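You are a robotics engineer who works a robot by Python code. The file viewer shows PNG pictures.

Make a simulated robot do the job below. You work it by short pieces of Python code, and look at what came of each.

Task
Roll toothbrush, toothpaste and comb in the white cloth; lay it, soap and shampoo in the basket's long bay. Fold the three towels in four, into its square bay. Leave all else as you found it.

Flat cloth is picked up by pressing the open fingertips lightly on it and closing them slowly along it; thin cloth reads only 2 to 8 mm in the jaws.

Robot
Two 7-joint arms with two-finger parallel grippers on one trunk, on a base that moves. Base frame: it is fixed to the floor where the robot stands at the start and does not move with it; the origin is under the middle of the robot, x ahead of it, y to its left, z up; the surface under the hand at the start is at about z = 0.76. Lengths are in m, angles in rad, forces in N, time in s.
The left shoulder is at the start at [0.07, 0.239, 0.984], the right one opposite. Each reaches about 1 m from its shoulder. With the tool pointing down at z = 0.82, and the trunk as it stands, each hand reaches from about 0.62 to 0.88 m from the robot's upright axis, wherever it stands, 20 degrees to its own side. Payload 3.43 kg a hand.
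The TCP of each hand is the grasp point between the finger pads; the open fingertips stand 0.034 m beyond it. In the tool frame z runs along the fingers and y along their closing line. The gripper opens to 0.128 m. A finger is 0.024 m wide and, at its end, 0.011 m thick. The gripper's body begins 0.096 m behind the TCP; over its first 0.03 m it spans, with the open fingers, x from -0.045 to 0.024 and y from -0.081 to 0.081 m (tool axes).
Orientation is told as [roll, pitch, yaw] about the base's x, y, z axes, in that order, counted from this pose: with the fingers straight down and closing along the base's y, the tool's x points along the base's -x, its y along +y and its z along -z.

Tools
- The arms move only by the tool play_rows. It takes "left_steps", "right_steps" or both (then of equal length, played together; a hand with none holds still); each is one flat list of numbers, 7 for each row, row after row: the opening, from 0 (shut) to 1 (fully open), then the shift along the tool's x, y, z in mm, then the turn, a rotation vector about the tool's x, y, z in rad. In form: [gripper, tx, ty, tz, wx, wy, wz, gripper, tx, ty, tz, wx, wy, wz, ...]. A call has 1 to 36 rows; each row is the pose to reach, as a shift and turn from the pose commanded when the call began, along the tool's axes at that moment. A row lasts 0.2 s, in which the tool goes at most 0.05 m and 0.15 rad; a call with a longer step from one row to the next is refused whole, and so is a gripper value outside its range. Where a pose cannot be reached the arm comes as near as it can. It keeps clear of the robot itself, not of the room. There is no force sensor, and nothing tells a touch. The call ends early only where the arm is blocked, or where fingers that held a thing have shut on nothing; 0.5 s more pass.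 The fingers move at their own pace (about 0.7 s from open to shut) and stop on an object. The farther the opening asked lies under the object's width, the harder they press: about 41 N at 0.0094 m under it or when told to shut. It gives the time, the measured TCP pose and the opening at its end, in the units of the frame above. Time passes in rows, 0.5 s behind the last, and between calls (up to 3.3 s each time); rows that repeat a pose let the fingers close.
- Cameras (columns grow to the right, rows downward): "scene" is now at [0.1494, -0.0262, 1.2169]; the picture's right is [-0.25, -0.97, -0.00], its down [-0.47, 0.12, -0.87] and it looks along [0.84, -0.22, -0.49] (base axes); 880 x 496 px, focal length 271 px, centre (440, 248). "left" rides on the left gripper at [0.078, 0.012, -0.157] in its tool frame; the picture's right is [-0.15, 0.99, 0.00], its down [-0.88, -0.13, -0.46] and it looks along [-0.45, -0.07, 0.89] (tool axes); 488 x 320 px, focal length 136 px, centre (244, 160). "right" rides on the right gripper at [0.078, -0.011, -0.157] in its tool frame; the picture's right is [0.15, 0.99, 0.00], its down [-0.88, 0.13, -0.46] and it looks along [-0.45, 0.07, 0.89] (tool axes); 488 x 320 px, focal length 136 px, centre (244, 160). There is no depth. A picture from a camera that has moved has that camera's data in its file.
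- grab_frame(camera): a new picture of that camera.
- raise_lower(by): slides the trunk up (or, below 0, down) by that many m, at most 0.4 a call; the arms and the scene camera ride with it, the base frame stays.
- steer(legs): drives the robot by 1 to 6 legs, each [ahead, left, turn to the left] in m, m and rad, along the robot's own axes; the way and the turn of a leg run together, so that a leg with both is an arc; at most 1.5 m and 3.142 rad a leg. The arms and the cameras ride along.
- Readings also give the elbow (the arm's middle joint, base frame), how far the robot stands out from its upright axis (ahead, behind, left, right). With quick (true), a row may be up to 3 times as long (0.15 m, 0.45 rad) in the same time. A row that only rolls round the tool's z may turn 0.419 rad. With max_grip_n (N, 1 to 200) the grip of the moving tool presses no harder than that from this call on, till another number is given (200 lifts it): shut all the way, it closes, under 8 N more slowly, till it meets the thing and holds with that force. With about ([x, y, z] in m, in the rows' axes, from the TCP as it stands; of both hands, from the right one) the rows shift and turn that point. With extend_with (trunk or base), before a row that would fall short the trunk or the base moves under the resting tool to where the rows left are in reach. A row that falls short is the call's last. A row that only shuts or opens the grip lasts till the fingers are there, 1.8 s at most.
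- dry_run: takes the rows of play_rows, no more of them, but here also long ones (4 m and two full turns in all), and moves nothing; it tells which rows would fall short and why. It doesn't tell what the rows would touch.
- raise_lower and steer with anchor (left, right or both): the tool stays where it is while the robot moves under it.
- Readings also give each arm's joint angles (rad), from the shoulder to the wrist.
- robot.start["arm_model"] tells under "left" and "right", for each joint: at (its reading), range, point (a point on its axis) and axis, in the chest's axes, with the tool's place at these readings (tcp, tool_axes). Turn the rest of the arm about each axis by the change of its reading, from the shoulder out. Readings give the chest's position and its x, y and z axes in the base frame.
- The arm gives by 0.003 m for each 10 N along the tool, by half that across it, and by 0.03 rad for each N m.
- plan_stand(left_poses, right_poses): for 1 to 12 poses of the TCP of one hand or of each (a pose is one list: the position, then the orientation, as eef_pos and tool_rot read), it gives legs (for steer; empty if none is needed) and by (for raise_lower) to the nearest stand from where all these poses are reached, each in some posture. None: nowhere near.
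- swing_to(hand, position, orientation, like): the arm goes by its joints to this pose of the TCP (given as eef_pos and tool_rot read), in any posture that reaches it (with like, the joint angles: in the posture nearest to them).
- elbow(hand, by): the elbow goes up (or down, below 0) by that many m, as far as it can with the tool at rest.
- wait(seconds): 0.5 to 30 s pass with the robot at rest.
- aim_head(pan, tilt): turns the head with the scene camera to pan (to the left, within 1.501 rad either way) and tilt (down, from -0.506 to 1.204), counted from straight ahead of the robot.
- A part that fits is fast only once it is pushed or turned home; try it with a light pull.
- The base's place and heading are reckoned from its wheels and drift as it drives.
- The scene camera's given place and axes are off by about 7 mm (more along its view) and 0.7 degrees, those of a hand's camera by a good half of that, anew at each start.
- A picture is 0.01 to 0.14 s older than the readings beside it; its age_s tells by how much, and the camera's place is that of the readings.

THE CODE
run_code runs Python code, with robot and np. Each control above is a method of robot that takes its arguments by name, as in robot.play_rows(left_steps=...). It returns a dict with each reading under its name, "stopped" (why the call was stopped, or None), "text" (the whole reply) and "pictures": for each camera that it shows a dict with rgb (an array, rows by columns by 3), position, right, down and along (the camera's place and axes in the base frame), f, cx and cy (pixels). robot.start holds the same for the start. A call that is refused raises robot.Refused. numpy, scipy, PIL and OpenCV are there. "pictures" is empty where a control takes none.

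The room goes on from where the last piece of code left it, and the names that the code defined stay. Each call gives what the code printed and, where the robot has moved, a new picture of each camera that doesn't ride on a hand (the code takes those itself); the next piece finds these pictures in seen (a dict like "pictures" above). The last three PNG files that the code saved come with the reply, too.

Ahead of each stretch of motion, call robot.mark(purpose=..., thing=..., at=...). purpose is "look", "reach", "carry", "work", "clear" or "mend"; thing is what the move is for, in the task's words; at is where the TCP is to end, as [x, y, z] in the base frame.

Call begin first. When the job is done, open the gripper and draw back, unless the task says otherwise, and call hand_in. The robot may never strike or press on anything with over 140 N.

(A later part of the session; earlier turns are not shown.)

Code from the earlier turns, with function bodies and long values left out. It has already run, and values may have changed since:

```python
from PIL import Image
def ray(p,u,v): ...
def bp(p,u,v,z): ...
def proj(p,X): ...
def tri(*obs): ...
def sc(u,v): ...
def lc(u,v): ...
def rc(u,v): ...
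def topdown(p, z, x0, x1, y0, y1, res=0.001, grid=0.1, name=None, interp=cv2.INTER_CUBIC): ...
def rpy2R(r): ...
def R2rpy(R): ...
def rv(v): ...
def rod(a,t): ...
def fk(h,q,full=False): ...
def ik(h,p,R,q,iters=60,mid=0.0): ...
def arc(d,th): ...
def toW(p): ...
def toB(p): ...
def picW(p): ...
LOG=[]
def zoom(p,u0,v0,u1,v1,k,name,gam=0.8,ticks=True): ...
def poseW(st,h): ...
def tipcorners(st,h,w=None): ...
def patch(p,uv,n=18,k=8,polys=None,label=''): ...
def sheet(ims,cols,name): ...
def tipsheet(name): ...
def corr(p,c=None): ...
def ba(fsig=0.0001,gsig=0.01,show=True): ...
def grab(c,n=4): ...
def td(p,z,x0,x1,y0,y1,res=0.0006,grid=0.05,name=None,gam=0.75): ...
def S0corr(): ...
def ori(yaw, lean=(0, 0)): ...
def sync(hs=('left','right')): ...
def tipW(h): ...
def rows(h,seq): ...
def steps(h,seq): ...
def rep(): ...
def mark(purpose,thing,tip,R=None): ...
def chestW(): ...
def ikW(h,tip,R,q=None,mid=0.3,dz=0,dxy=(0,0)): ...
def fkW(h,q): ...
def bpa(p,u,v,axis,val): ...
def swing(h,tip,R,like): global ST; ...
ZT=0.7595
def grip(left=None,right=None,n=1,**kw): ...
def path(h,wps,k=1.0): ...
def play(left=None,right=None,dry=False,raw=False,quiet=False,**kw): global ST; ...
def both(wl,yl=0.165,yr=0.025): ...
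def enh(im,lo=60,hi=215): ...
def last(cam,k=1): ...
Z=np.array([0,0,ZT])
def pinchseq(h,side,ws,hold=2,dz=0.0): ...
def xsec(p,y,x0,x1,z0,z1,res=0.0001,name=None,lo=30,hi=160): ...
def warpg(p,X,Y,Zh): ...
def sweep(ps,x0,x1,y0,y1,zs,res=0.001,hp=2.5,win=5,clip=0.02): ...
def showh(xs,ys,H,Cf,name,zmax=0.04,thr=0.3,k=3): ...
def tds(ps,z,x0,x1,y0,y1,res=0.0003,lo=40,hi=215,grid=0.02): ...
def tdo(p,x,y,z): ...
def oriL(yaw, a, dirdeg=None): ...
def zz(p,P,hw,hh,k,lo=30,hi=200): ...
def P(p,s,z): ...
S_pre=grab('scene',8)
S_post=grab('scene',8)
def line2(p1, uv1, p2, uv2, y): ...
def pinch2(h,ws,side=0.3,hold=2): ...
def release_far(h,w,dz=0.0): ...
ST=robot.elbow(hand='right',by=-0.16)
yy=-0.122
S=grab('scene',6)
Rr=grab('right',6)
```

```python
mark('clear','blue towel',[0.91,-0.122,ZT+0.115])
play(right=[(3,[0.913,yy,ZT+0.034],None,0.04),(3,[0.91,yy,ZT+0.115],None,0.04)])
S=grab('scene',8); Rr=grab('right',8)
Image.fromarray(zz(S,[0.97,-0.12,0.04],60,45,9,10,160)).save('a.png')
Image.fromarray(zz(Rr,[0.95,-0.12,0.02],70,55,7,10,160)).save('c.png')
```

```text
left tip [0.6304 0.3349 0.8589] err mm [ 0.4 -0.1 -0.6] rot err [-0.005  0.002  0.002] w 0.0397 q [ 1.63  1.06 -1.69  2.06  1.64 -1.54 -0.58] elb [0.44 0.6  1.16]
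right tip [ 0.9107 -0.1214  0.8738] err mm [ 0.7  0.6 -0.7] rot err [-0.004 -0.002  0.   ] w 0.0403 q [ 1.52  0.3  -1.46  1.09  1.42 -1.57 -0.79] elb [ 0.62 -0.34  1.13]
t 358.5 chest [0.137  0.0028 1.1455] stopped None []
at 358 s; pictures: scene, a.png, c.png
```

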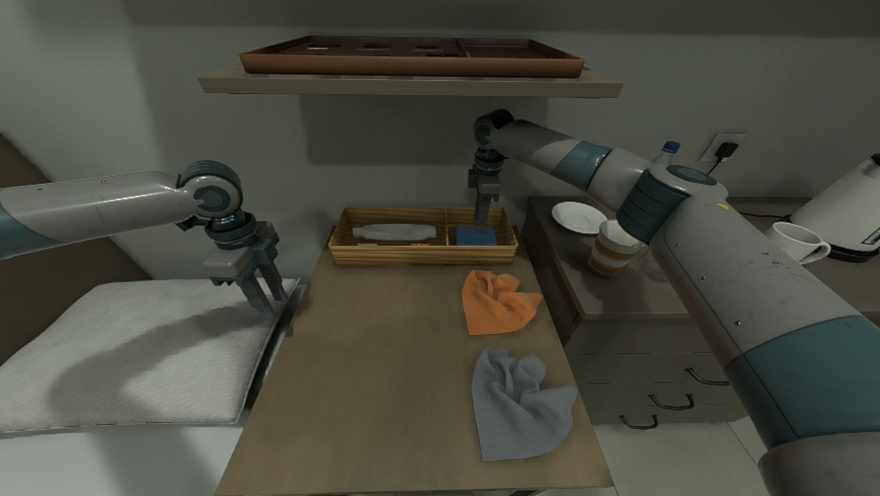

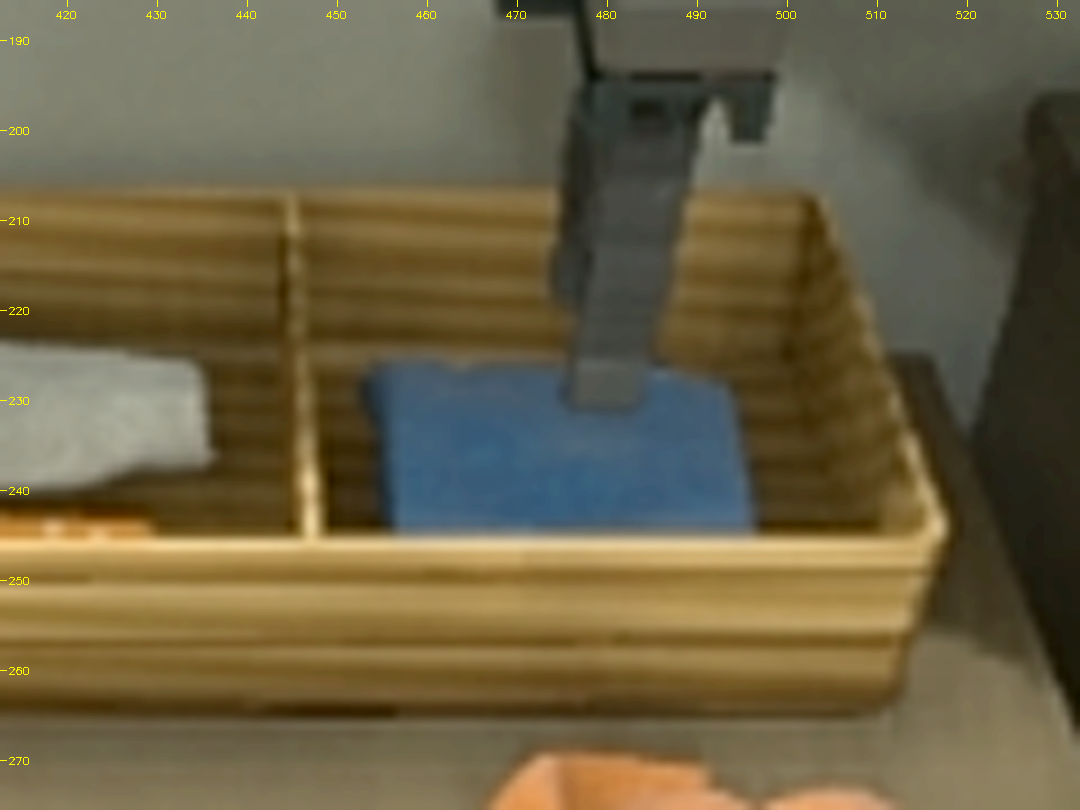

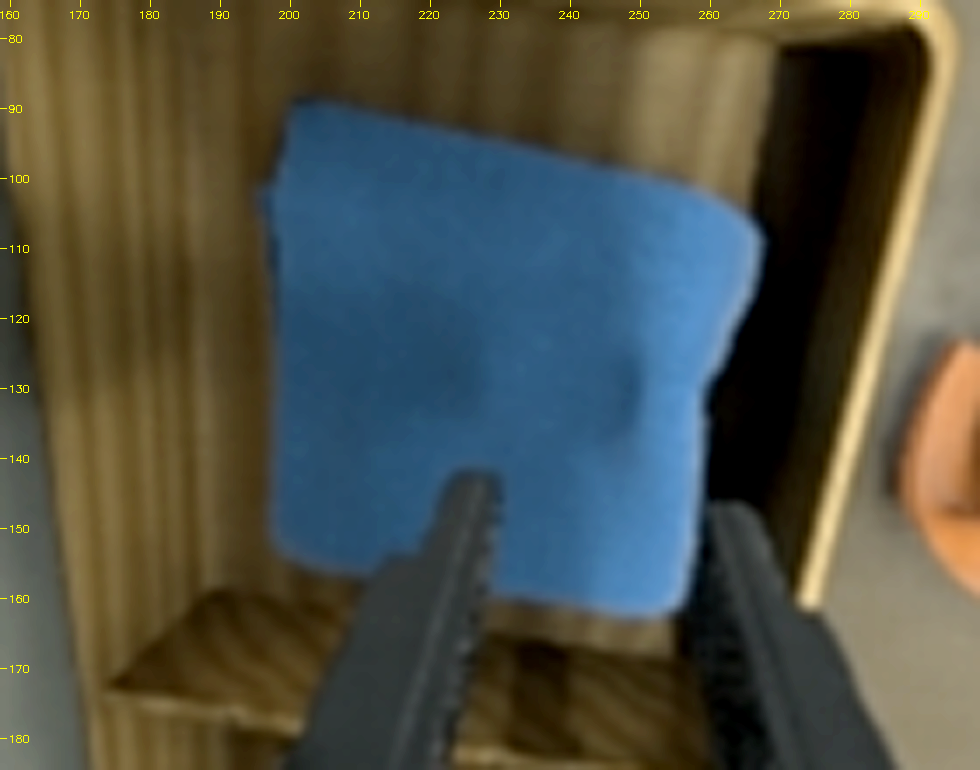

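```python
R_b1=Rr
Image.fromarray(enh(td(S,ZT+0.004,0.36,0.87,-0.32,-0.03,res=0.0005,grid=0.02),10,200)).save('a.png')
Image.fromarray(enh(td(Rr,ZT+0.03,0.84,1.07,-0.24,0.0,res=0.0003,grid=0.02),10,160)).save('b.png')
Rq=[q for q in LOG if q['cam']=='right']
print(len(Rq),[np.round(corr(q)['position'],2) for q in Rq[-6:]])
Image.fromarray(enh(td(corr(Rq[-4]),ZT+0.004,0.6,0.87,-0.32,-0.03,res=0.0003,grid=0.02),10,200)).save('c.png')
```

```text
86 [array([0.58, 0.13, 1.03]), array([0.58, 0.13, 0.99]), array([ 0.63, -0.18,  1.11]), array([ 0.91, -0.2 ,  1.06]), array([ 0.9 , -0.2 ,  0.98]), array([ 0.91, -0.2 ,  1.06])]
at 358 s; pictures: a.png, b.png, c.png
```

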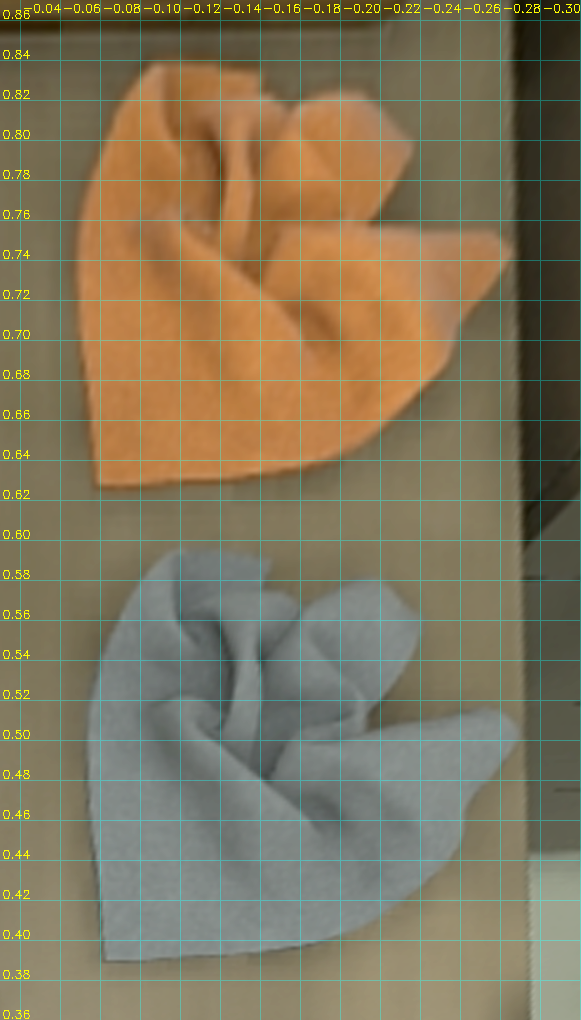

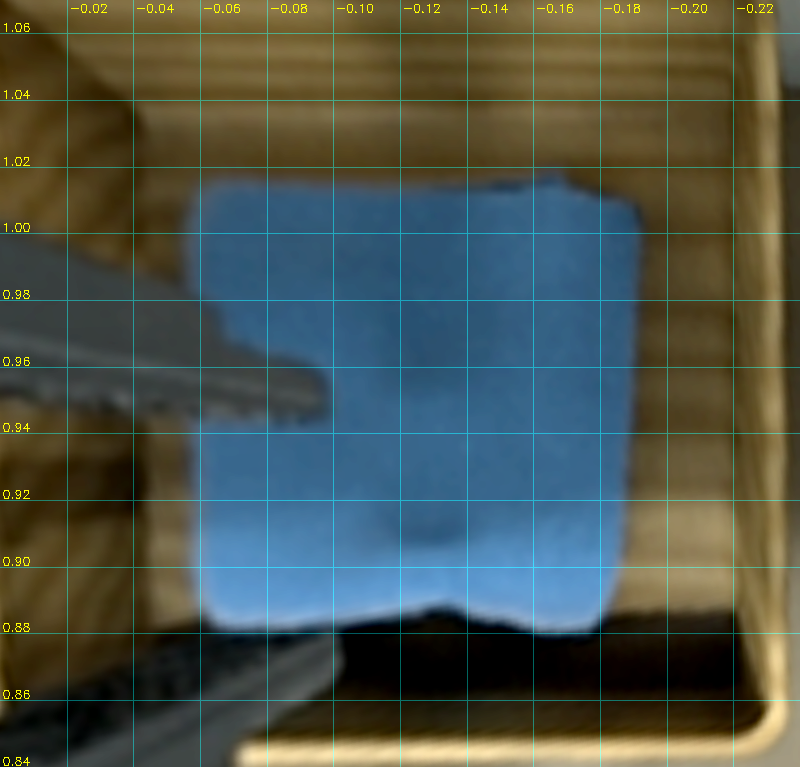

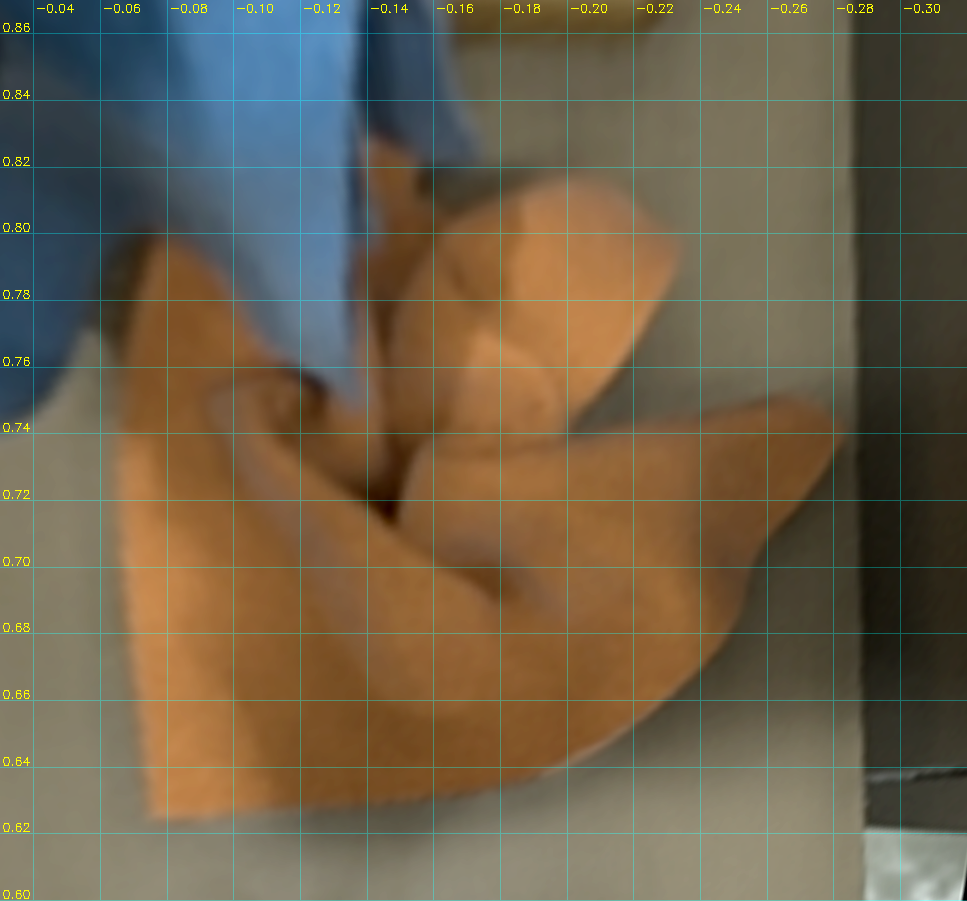

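```python
sheet([zoom(S_pre,500,180,660,330,4,None,gam=0.5),zoom(S_post,510,185,670,335,4,None,gam=0.5)],2,'a.png')
Image.fromarray(zoom(corr(Rq[-4]),100,0,420,130,4,None,gam=0.5)).save('b.png')
```

```text
at 358 s; pictures: a.png, b.png
```

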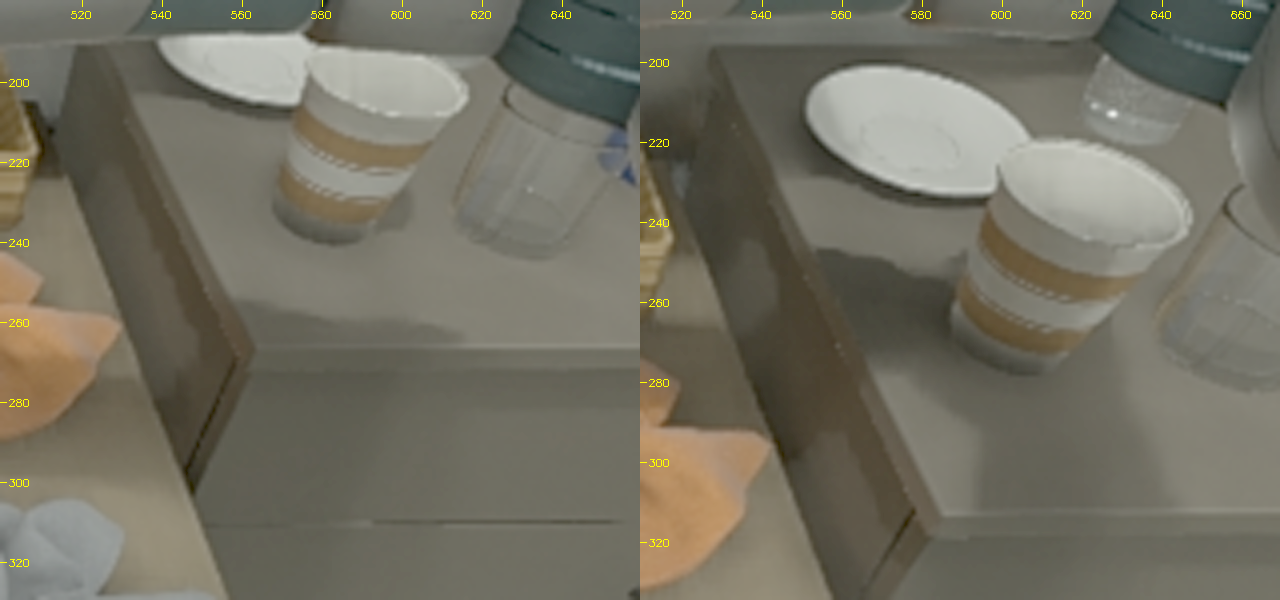

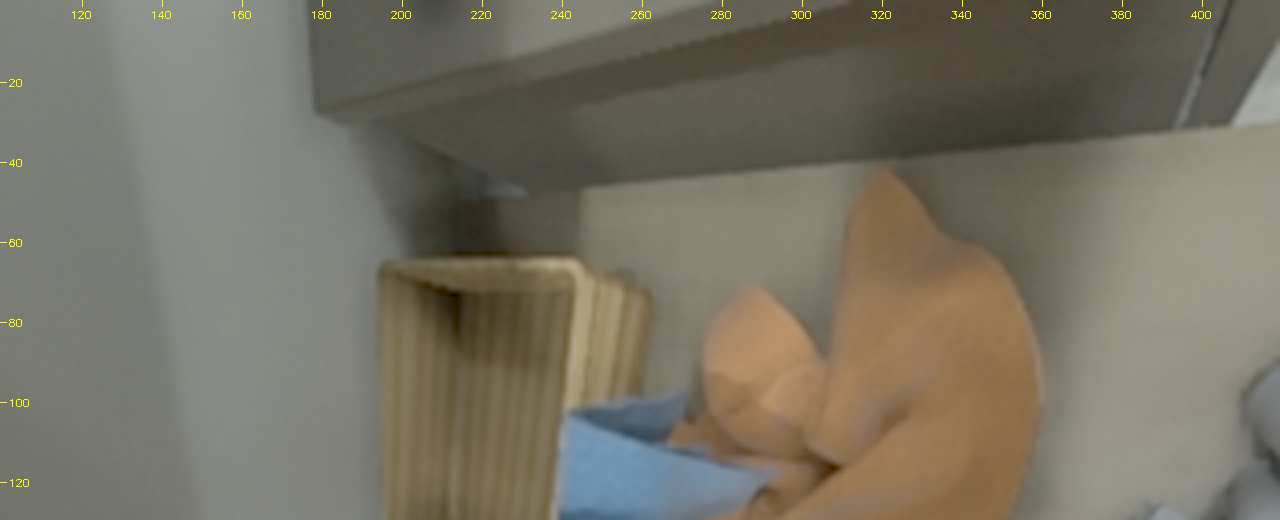

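```python
Rk4=corr(Rq[-4])
print('near top corner',tri((S_pre,563,266.5),(S_post,585,313)))
print('far top corner',tri((S_post,527,196),(Rk4,178,27)))
print('cup rim left',tri((S_pre,576,196),(S_post,599,227)),'cup rim right',tri((S_pre,617,203),(S_post,647.5,239)))
print('B',tri((S,543,293.5),(Rk4,321,41.5)))
for tip,R in (([0.735,-0.262,ZT+0.003],ori(145)),):
    r=ikW('right',np.array(tip),R); print(r)
```

```text
near top corner (array([ 0.6104, -0.3037,  0.8791]), [array([ 0.3, -0.1]), array([-0.4,  0.1])])
far top corner (array([ 1.0817, -0.3028,  0.8664]), [array([ 0.1, -0.1]), array([0.2, 0.2])])
cup rim left (array([ 0.7626, -0.3561,  0.9822]), [array([ 0.6, -0.4]), array([-0.7,  0.4])]) cup rim right (array([ 0.7088, -0.4276,  0.9957]), [array([-0.1,  0.1]), array([ 0.2, -0.1])])
B (array([ 0.731 , -0.2765,  0.7894]), [array([-0.3, -0.1]), array([ 0.3, -0.5])])
(array([ 1.3736,  0.7917, -1.5901,  1.7511,  1.4055, -1.437 , -1.561 ]), np.float64(2.2697735941064714e-05))
at 358 s; pictures: none, as the robot has not moved
```

```python
mark('reach','orange towel',[0.649,-0.091,ZT+0.0025])
play(left=[(10,[0.648,-0.075,ZT+0.06],ori(-87),0.036),(2,[0.649,-0.091,ZT+0.02],None,0.036),(2,[0.649,-0.091,ZT+0.0025],None,0.036)])
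L=grab('left',4)
play(left=pinchseq('left',0.3,[0.026,0.014,0.0],hold=1),raw=True)
if ST['left_gripper_width']>0.002:
    mark('carry','orange towel',[0.66,0.2,ZT+0.012])
    play(left=[(2,[0.66,-0.07,ZT+0.012],None,0),(8,[0.675,0.19,ZT+0.012],ori(-90),0)],
         right=[(4,[0.86,-0.12,ZT+0.125],ori(95,(-5,0)),0.036),(6,[0.73,-0.06,ZT+0.11],ori(110),0.036)])
S=grab('scene',8); L=grab('left',8); Rr=grab('right',8)
tds([S,L,Rr],0.005,0.58,0.87,-0.15,0.25,res=0.00035,lo=10,hi=200)
```

```text
left tip [ 0.6496 -0.0926  0.7634] err mm [ 0.6 -1.6  1.4] rot err [-0.002 -0.     0.001] w 0.0368 q [ 1.48  0.08 -1.75  1.68  1.45 -1.39  0.11] elb [0.63 0.24 1.1 ]
right tip [ 0.9105 -0.1231  0.8742] err mm [ 0.5 -1.1 -0.3] rot err [-0.002 -0.002  0.   ] w 0.0403 q [ 1.52  0.3  -1.46  1.09  1.42 -1.57 -0.79] elb [ 0.62 -0.34  1.13]
t 362.3 chest [0.1374 0.0007 1.1447] stopped None []
left tip [ 0.654  -0.0923  0.7632] err mm [ 0.2 -1.5  1.2] rot err [-0.002  0.002  0.   ] w 0.0055 q [ 1.48  0.08 -1.75  1.66  1.45 -1.39  0.09] elb [0.63 0.24 1.1 ]
right tip [ 0.9105 -0.1229  0.874 ] err mm [ 0.5 -0.9 -0.5] rot err [-0.002 -0.002  0.   ] w 0.0403 q [ 1.52  0.3  -1.46  1.09  1.42 -1.57 -0.79] elb [ 0.62 -0.34  1.13]
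t 368.5 chest [0.1372 0.0008 1.1447] stopped None []
left tip [0.6752 0.1893 0.7712] err mm [ 0.2 -0.7 -0.3] rot err [0.    0.    0.002] w 0.0055 q [ 1.52  0.71 -1.78  1.98  1.43 -1.36 -0.28] elb [0.55 0.49 1.12]
right tip [ 0.7303 -0.0599  0.8692] err mm [ 0.3  0.1 -0.3] rot err [-0.001  0.002  0.   ] w 0.036 q [ 1.49  0.4  -1.46  1.72  1.5  -1.66 -0.61] elb [ 0.61 -0.38  1.12]
t 371.1 chest [0.1371 0.0021 1.1448] stopped None []
at 371 s; pictures: scene, a.png, b.png, c.png
```

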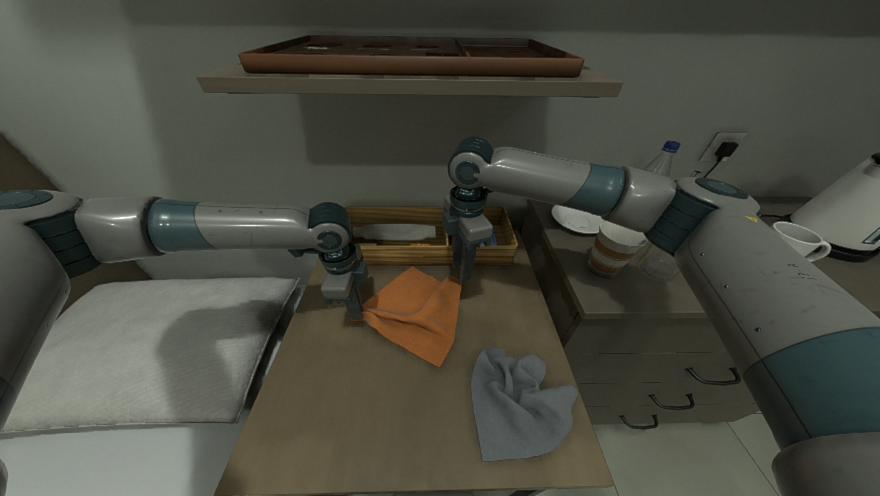

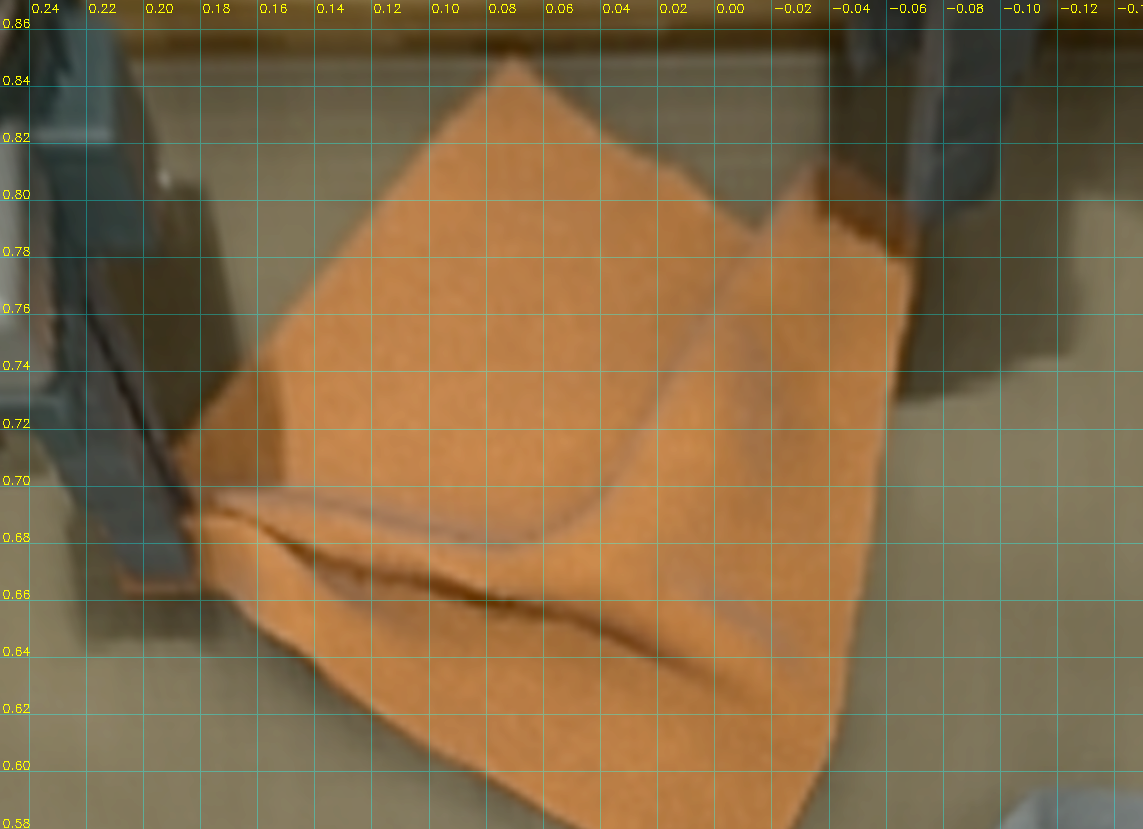

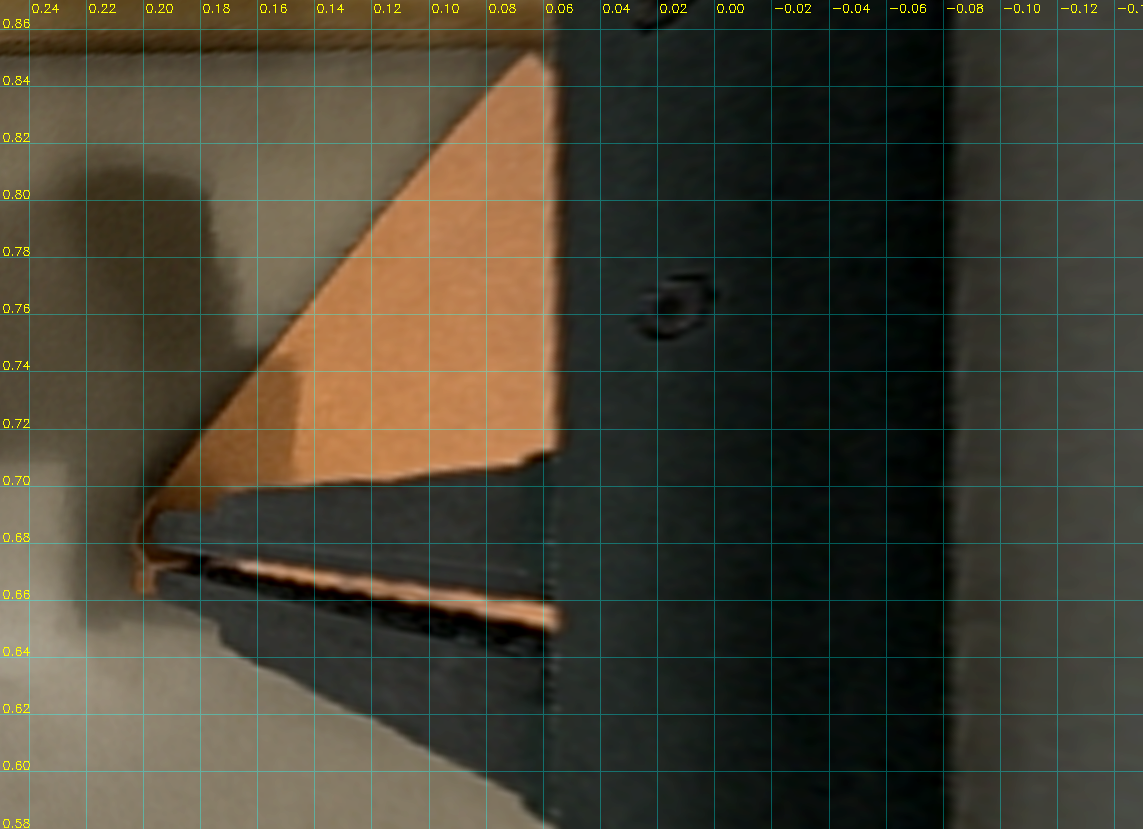

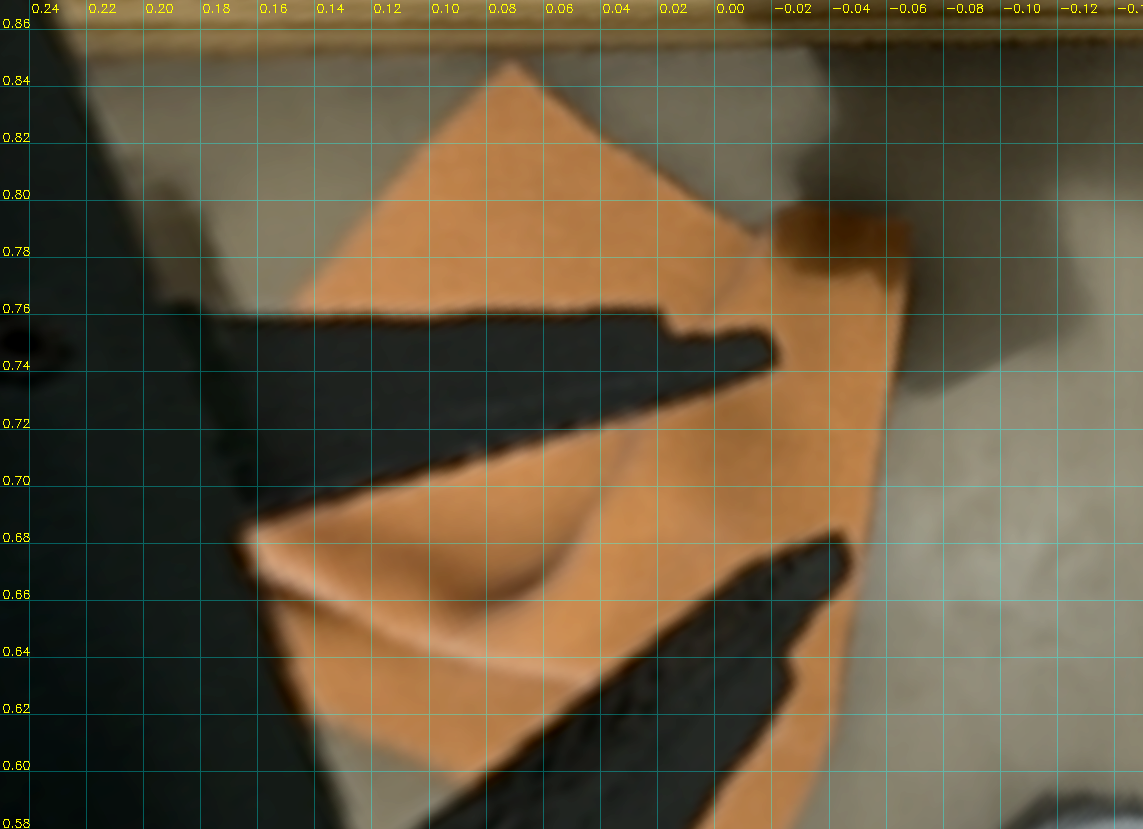

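```python
tds([S,Rr],0.004,0.50,0.70,-0.12,0.22,res=0.0003,lo=10,hi=200)
```

```text
at 371 s; pictures: a.png, b.png
```

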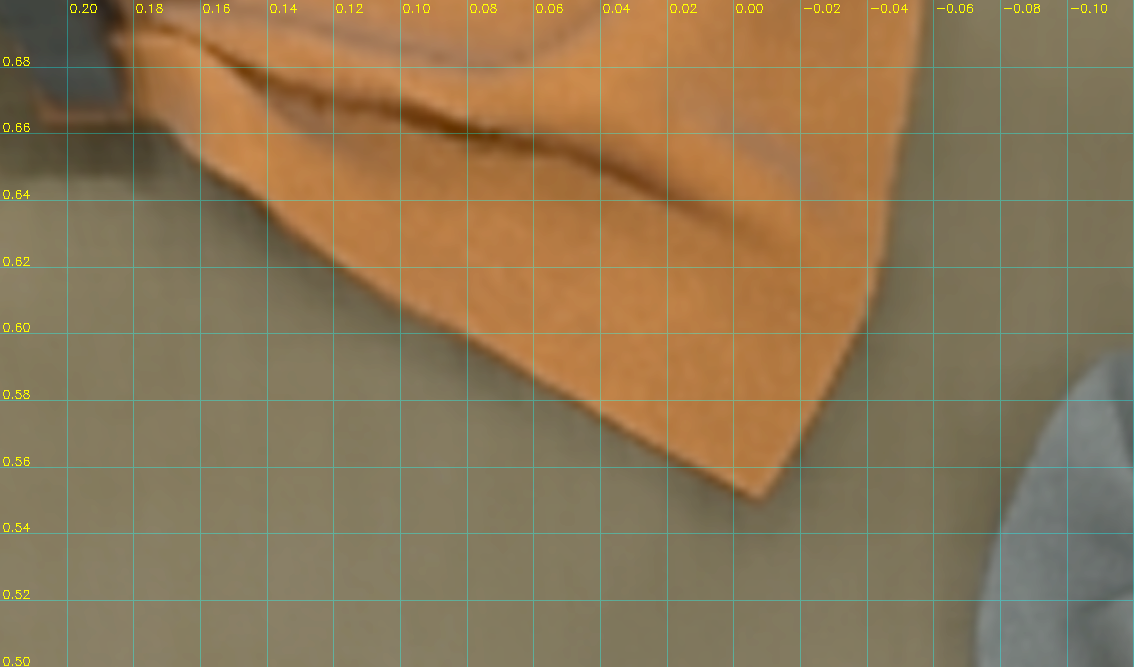

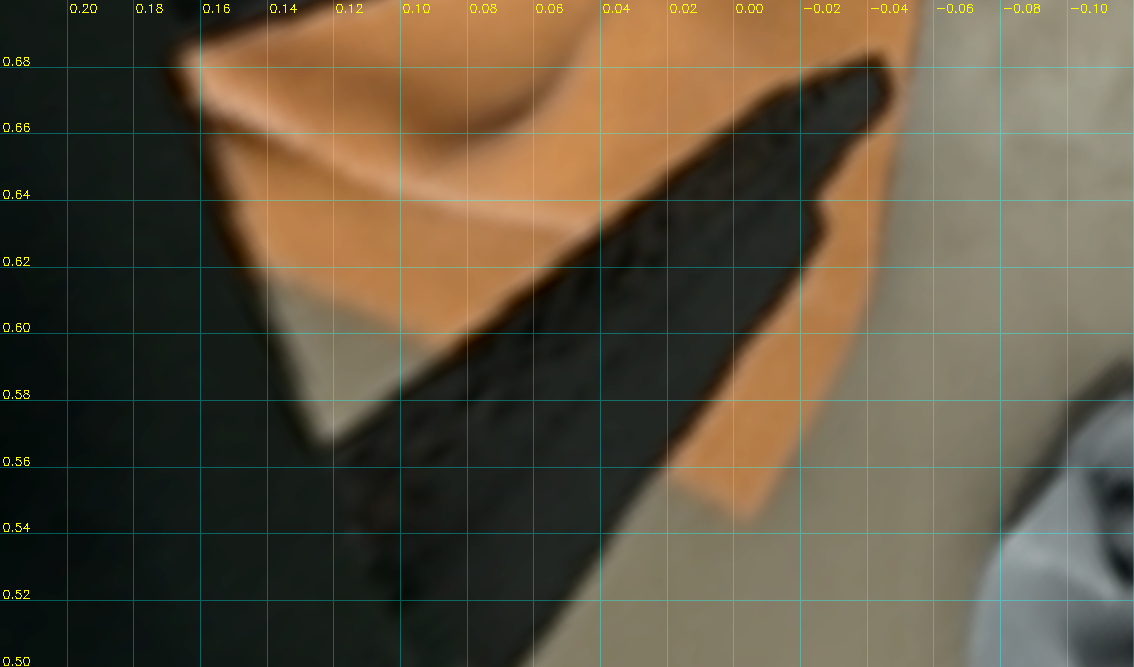

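```python
mark('reach','orange towel',[0.575,-0.005,ZT+0.0025])
play(right=[(6,[0.585,-0.01,ZT+0.045],ori(64),0.036),(1,[0.5753,-0.0046,ZT+0.018],ori(62),0.036),(2,[0.5753,-0.0046,ZT+0.0025],None,0.036)])
play(right=pinchseq('right',-0.3,[0.026,0.014,0.0],hold=1),raw=True)
if ST['right_gripper_width']>0.002:
    mark('work','orange towel',[0.595,0.025,ZT+0.28])
    play(left=[(3,[0.645,0.205,ZT+0.07],None,0),(4,[0.605,0.236,ZT+0.18],None,0),(4,[0.595,0.247,ZT+0.275],None,0)],
         right=[(3,[0.585,-0.003,ZT+0.07],ori(74),0),(4,[0.593,0.016,ZT+0.18],ori(87),0),(4,[0.595,0.024,ZT+0.275],ori(90),0)])
S=grab('scene',6); L=grab('left',6); Rr=grab('right',6)
Image.fromarray(zoom(S,240,140,540,420,3.5,None,gam=0.7)).save('a.png')
```

```text
left tip [0.6752 0.1892 0.7715] err mm [ 0.2 -0.8  0. ] rot err [ 0.002 -0.002  0.002] w 0.0055 q [ 1.52  0.71 -1.78  1.97  1.43 -1.36 -0.28] elb [0.55 0.49 1.12]
right tip [ 0.576  -0.0048  0.764 ] err mm [ 0.7 -0.2  2. ] rot err [-0.001 -0.002 -0.002] w 0.036 q [ 1.28  0.32 -1.57  2.08  1.28 -1.63  0.67] elb [ 0.6  -0.34  1.03]
t 373.3 chest [0.1365 0.0022 1.1456] stopped None []
left tip [0.6752 0.1894 0.7713] err mm [ 0.2 -0.6 -0.2] rot err [ 0.002 -0.002  0.002] w 0.0055 q [ 1.52  0.71 -1.78  1.97  1.43 -1.36 -0.28] elb [0.55 0.49 1.12]
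right tip [ 0.5797 -0.0059  0.7638] err mm [0.3 0.8 1.8] rot err [-0.001 -0.002 -0.003] w 0.0052 q [ 1.28  0.32 -1.57  2.07  1.28 -1.63  0.66] elb [ 0.6  -0.34  1.03]
t 379.5 chest [0.1363 0.0023 1.1455] stopped None []
left tip [0.5956 0.2472 1.0347] err mm [0.6 0.2 0.2] rot err [0.    0.    0.002] w 0.0052 q [ 1.97  0.91 -1.58  2.18  1.95 -1.68 -0.28] elb [0.47 0.56 1.26]
right tip [0.5957 0.0247 1.0344] err mm [ 0.7  0.7 -0.1] rot err [-0.002  0.002  0.002] w 0.0052 q [ 1.8   0.24 -1.38  1.93  1.87 -1.71  0.16] elb [ 0.61 -0.31  1.25]
t 382.4 chest [0.1365 0.0029 1.145 ] stopped None []
at 384 s; pictures: scene, a.png
```

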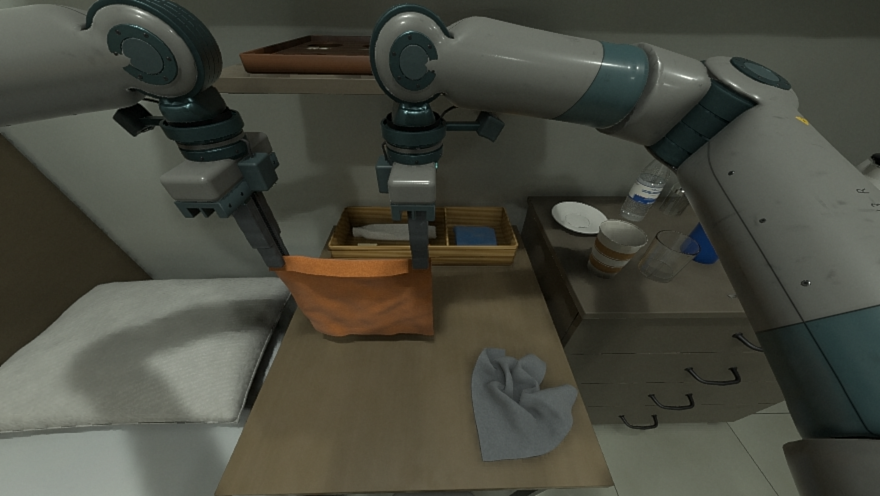

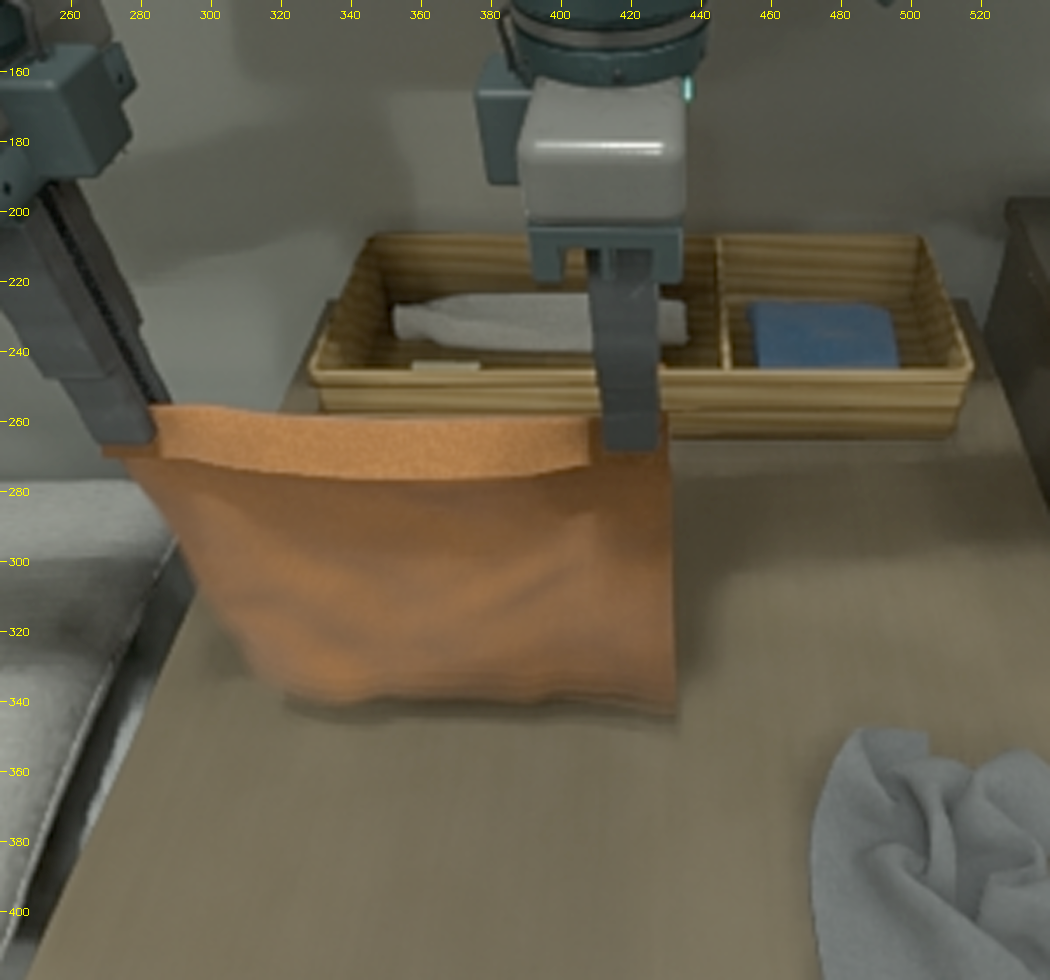

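```python
mark('work','orange towel',[0.697,0.023,ZT+0.112])
wl=[(1,0.596,0.25,0,0),(2,0.615,0.212,0,0),(3,0.656,0.16,0,0),(3,0.697,0.112,0,0)]
play(**both(wl,0.249,0.023))
S=grab('scene',6); L=grab('left',6); Rr=grab('right',6)
sheet([enh(td(p,ZT+0.004,0.56,0.74,-0.03,0.31,res=0.0004,grid=0.02),10,200) for p in (S,L,Rr)],1,'a.png')
```

```text
left tip [0.6976 0.249  0.8707] err mm [ 0.6  0.  -0.8] rot err [-0.     0.002  0.002] w 0.0052 q [ 1.69  0.83 -1.73  1.95  1.61 -1.47 -0.46] elb [0.51 0.53 1.18]
right tip [0.6973 0.0236 0.8712] err mm [ 0.3  0.6 -0.3] rot err [-0.003  0.003  0.002] w 0.0052 q [ 1.56  0.24 -1.55  1.71  1.56 -1.59 -0.11] elb [ 0.62 -0.31  1.14]
t 386.4 chest [0.1372 0.0028 1.1437] stopped None []
at 387 s; pictures: scene, a.png
```

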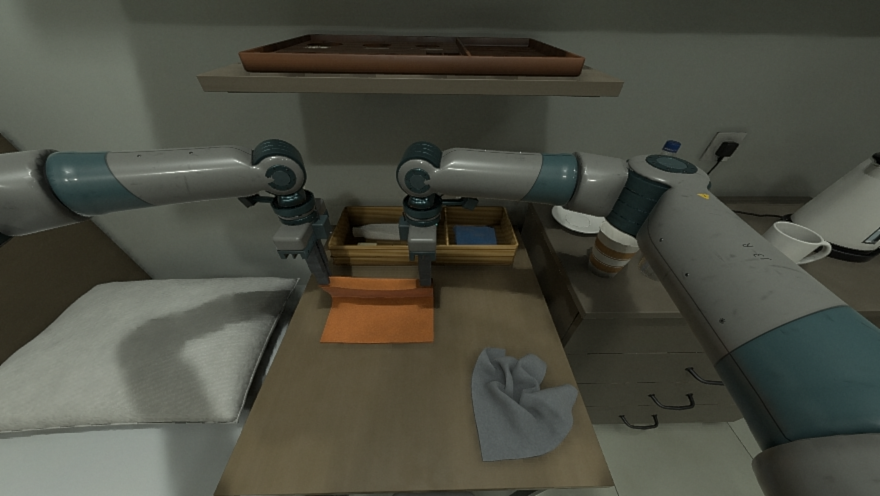

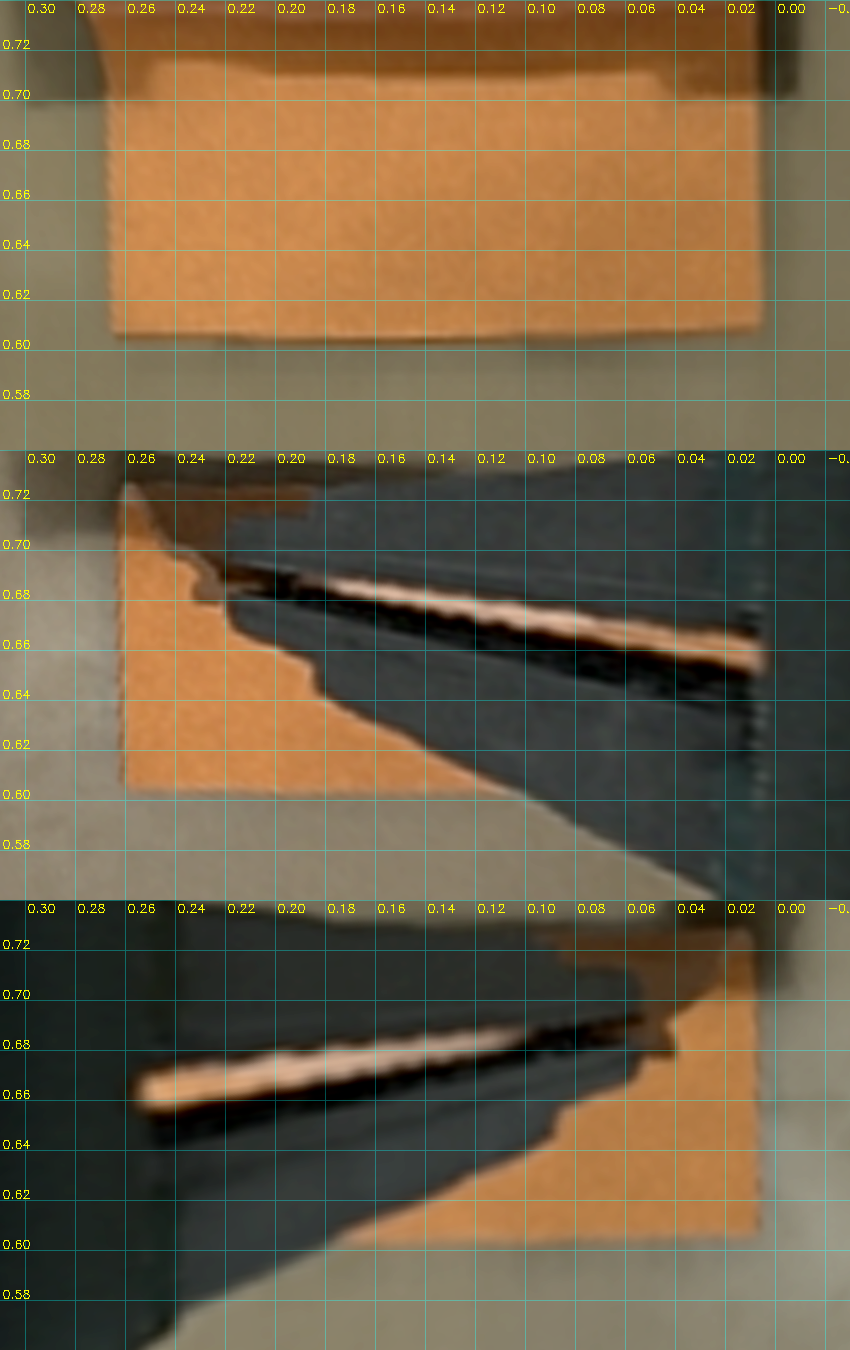

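```python
mark('work','orange towel',[0.644,0.022,ZT+0.022],ori(90,(35,0)))
wl=[(2,0.684,0.092,10,0),(2,0.662,0.062,22,0),(3,0.644,0.022,35,0)]
play(**both(wl,0.2495,0.0215))
mark('clear','orange towel',[0.668,0.136,ZT+0.085])
pl=release_far('left',0.04); pr=release_far('right',0.04)
play(left=[(3,pl,None,0.04),(2,pl+[0.002,0.003,0.035],None,0.04),(6,[0.62,0.33,ZT+0.10],ori(-90,(5,0)),0.04)],
     right=[(3,pr,None,0.04),(2,pr+[0.002,-0.003,0.035],None,0.04),(12,[0.668,0.136,ZT+0.07],ori(0),0.06)])
S=grab('scene',6); Rr=grab('right',6)
tds([S,Rr],0.008,0.56,0.77,-0.04,0.32,res=0.0003,lo=10,hi=200)
```

```text
left tip [0.6446 0.2488 0.7813] err mm [ 0.6 -0.7 -0.2] rot err [-0.007 -0.002 -0.   ] w 0.0052 q [ 1.47  0.65 -1.78  1.5   1.96 -1.7  -0.74] elb [0.56 0.48 1.1 ]
right tip [0.6438 0.0226 0.7818] err mm [-0.2  1.1  0.3] rot err [ 0.002  0.005 -0.002] w 0.0052 q [ 1.33  0.14 -1.55  1.24  1.9  -1.75 -0.43] elb [ 0.62 -0.27  1.04]
t 389.0 chest [0.1378 0.0027 1.1451] stopped None []
left tip [0.6208 0.3298 0.859 ] err mm [ 0.8 -0.2 -0.5] rot err [-0.005  0.002  0.001] w 0.04 q [ 1.68  1.06 -1.74  2.09  1.66 -1.52 -0.55] elb [0.44 0.6  1.16]
right tip [0.6685 0.1364 0.8295] err mm [0.5 0.4 0. ] rot err [ 0.     0.003 -0.003] w 0.0597 q [ 1.61 -0.02 -1.72  1.55  1.61 -1.42  1.57] elb [ 0.63 -0.2   1.15]
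t 393.6 chest [0.1367 0.0038 1.1401] stopped None []
at 394 s; pictures: scene, a.png, b.png
```

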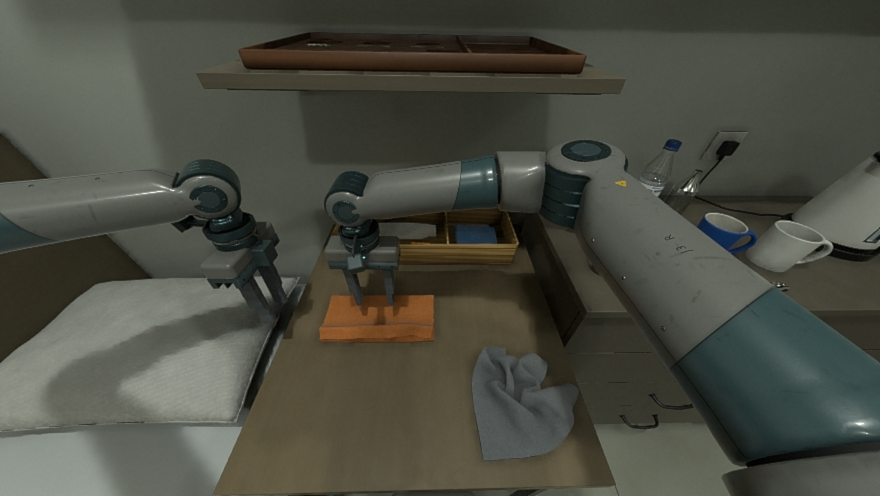

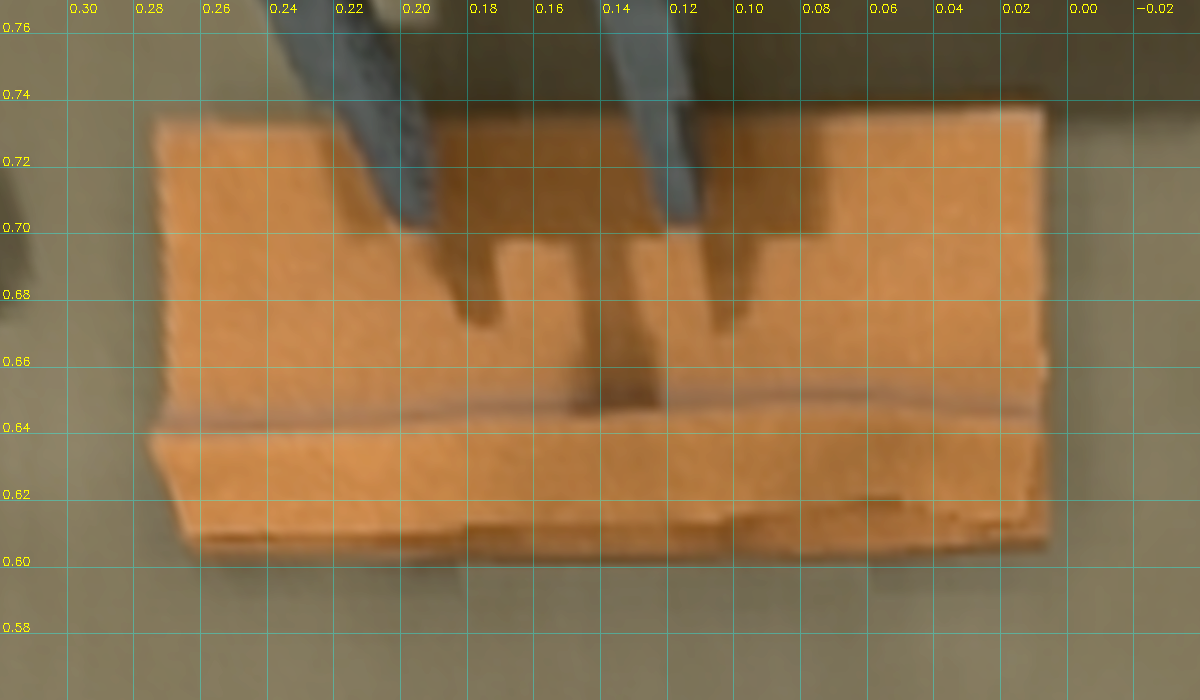

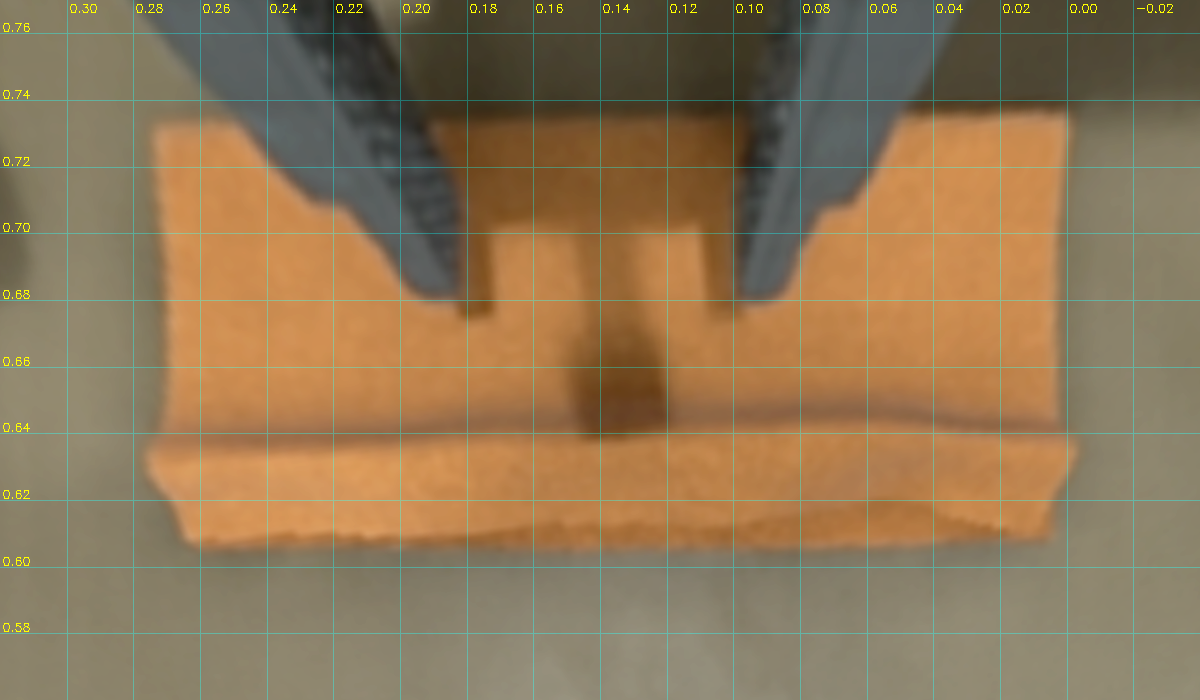

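```python
mark('reach','orange towel',[0.672,0.136,ZT+0.006])
play(right=[(2,[0.672,0.136,ZT+0.028],None,0.06),(2,[0.672,0.136,ZT+0.0055],None,0.06)],quiet=True)
play(right=pinchseq('right',0,[0.047,0.034,0.021,0.0],hold=1),raw=True)
if ST['right_gripper_width']>0.008:
    mark('carry','orange towel',[0.99,-0.124,ZT+0.052],ori(90,(-18,0)))
    play(right=[(2,[0.672,0.136,ZT+0.045],None,0),(3,[0.675,0.13,ZT+0.13],ori(6),0),(12,[0.80,-0.115,ZT+0.20],ori(90,(-40,0)),0)])
    print(np.round(fkW('right',ST['right_joint angles'])[2],3))
S=grab('scene',6); Rr=grab('right',6)
Image.fromarray(zz(S,[0.80,-0.10,0.14],80,60,7,10,200)).save('a.png')
Image.fromarray(zz(Rr,[0.80,-0.10,0.14],100,80,5,10,200)).save('c.png')
```

```text
left tip [0.6207 0.3298 0.8591] err mm [ 0.7 -0.2 -0.4] rot err [-0.005 -0.     0.001] w 0.04 q [ 1.68  1.06 -1.74  2.09  1.66 -1.52 -0.55] elb [0.44 0.6  1.16]
right tip [0.6724 0.1363 0.768 ] err mm [0.4 0.3 3. ] rot err [-0.005  0.002 -0.003] w 0.0087 q [ 1.52 -0.03 -1.78  1.5   1.53 -1.37  1.55] elb [ 0.63 -0.19  1.11]
t 397.2 chest [0.1359 0.0035 1.1402] stopped None []
left tip [0.6207 0.3296 0.8592] err mm [ 0.7 -0.4 -0.3] rot err [-0.005  0.002  0.001] w 0.04 q [ 1.68  1.06 -1.74  2.09  1.66 -1.52 -0.55] elb [0.44 0.6  1.16]
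right tip [ 0.8002 -0.115   0.9593] err mm [ 0.2 -0.  -0.2] rot err [-0.002  0.002 -0.004] w 0.0084 q [ 1.92  0.55 -1.93  2.12  1.01 -1.3   0.13] elb [ 0.56 -0.44  1.26]
t 401.5 chest [0.1363 0.0023 1.1401] stopped None []
[[ 0.202 -0.16   1.141]
 [ 0.202 -0.236  1.141]
 [ 0.305 -0.303  1.179]
 [ 0.565 -0.433  1.261]
 [ 0.605 -0.331  1.235]
 [ 0.623 -0.113  1.169]
 [ 0.658 -0.113  1.127]]
at 402 s; pictures: scene, a.png, c.png
```

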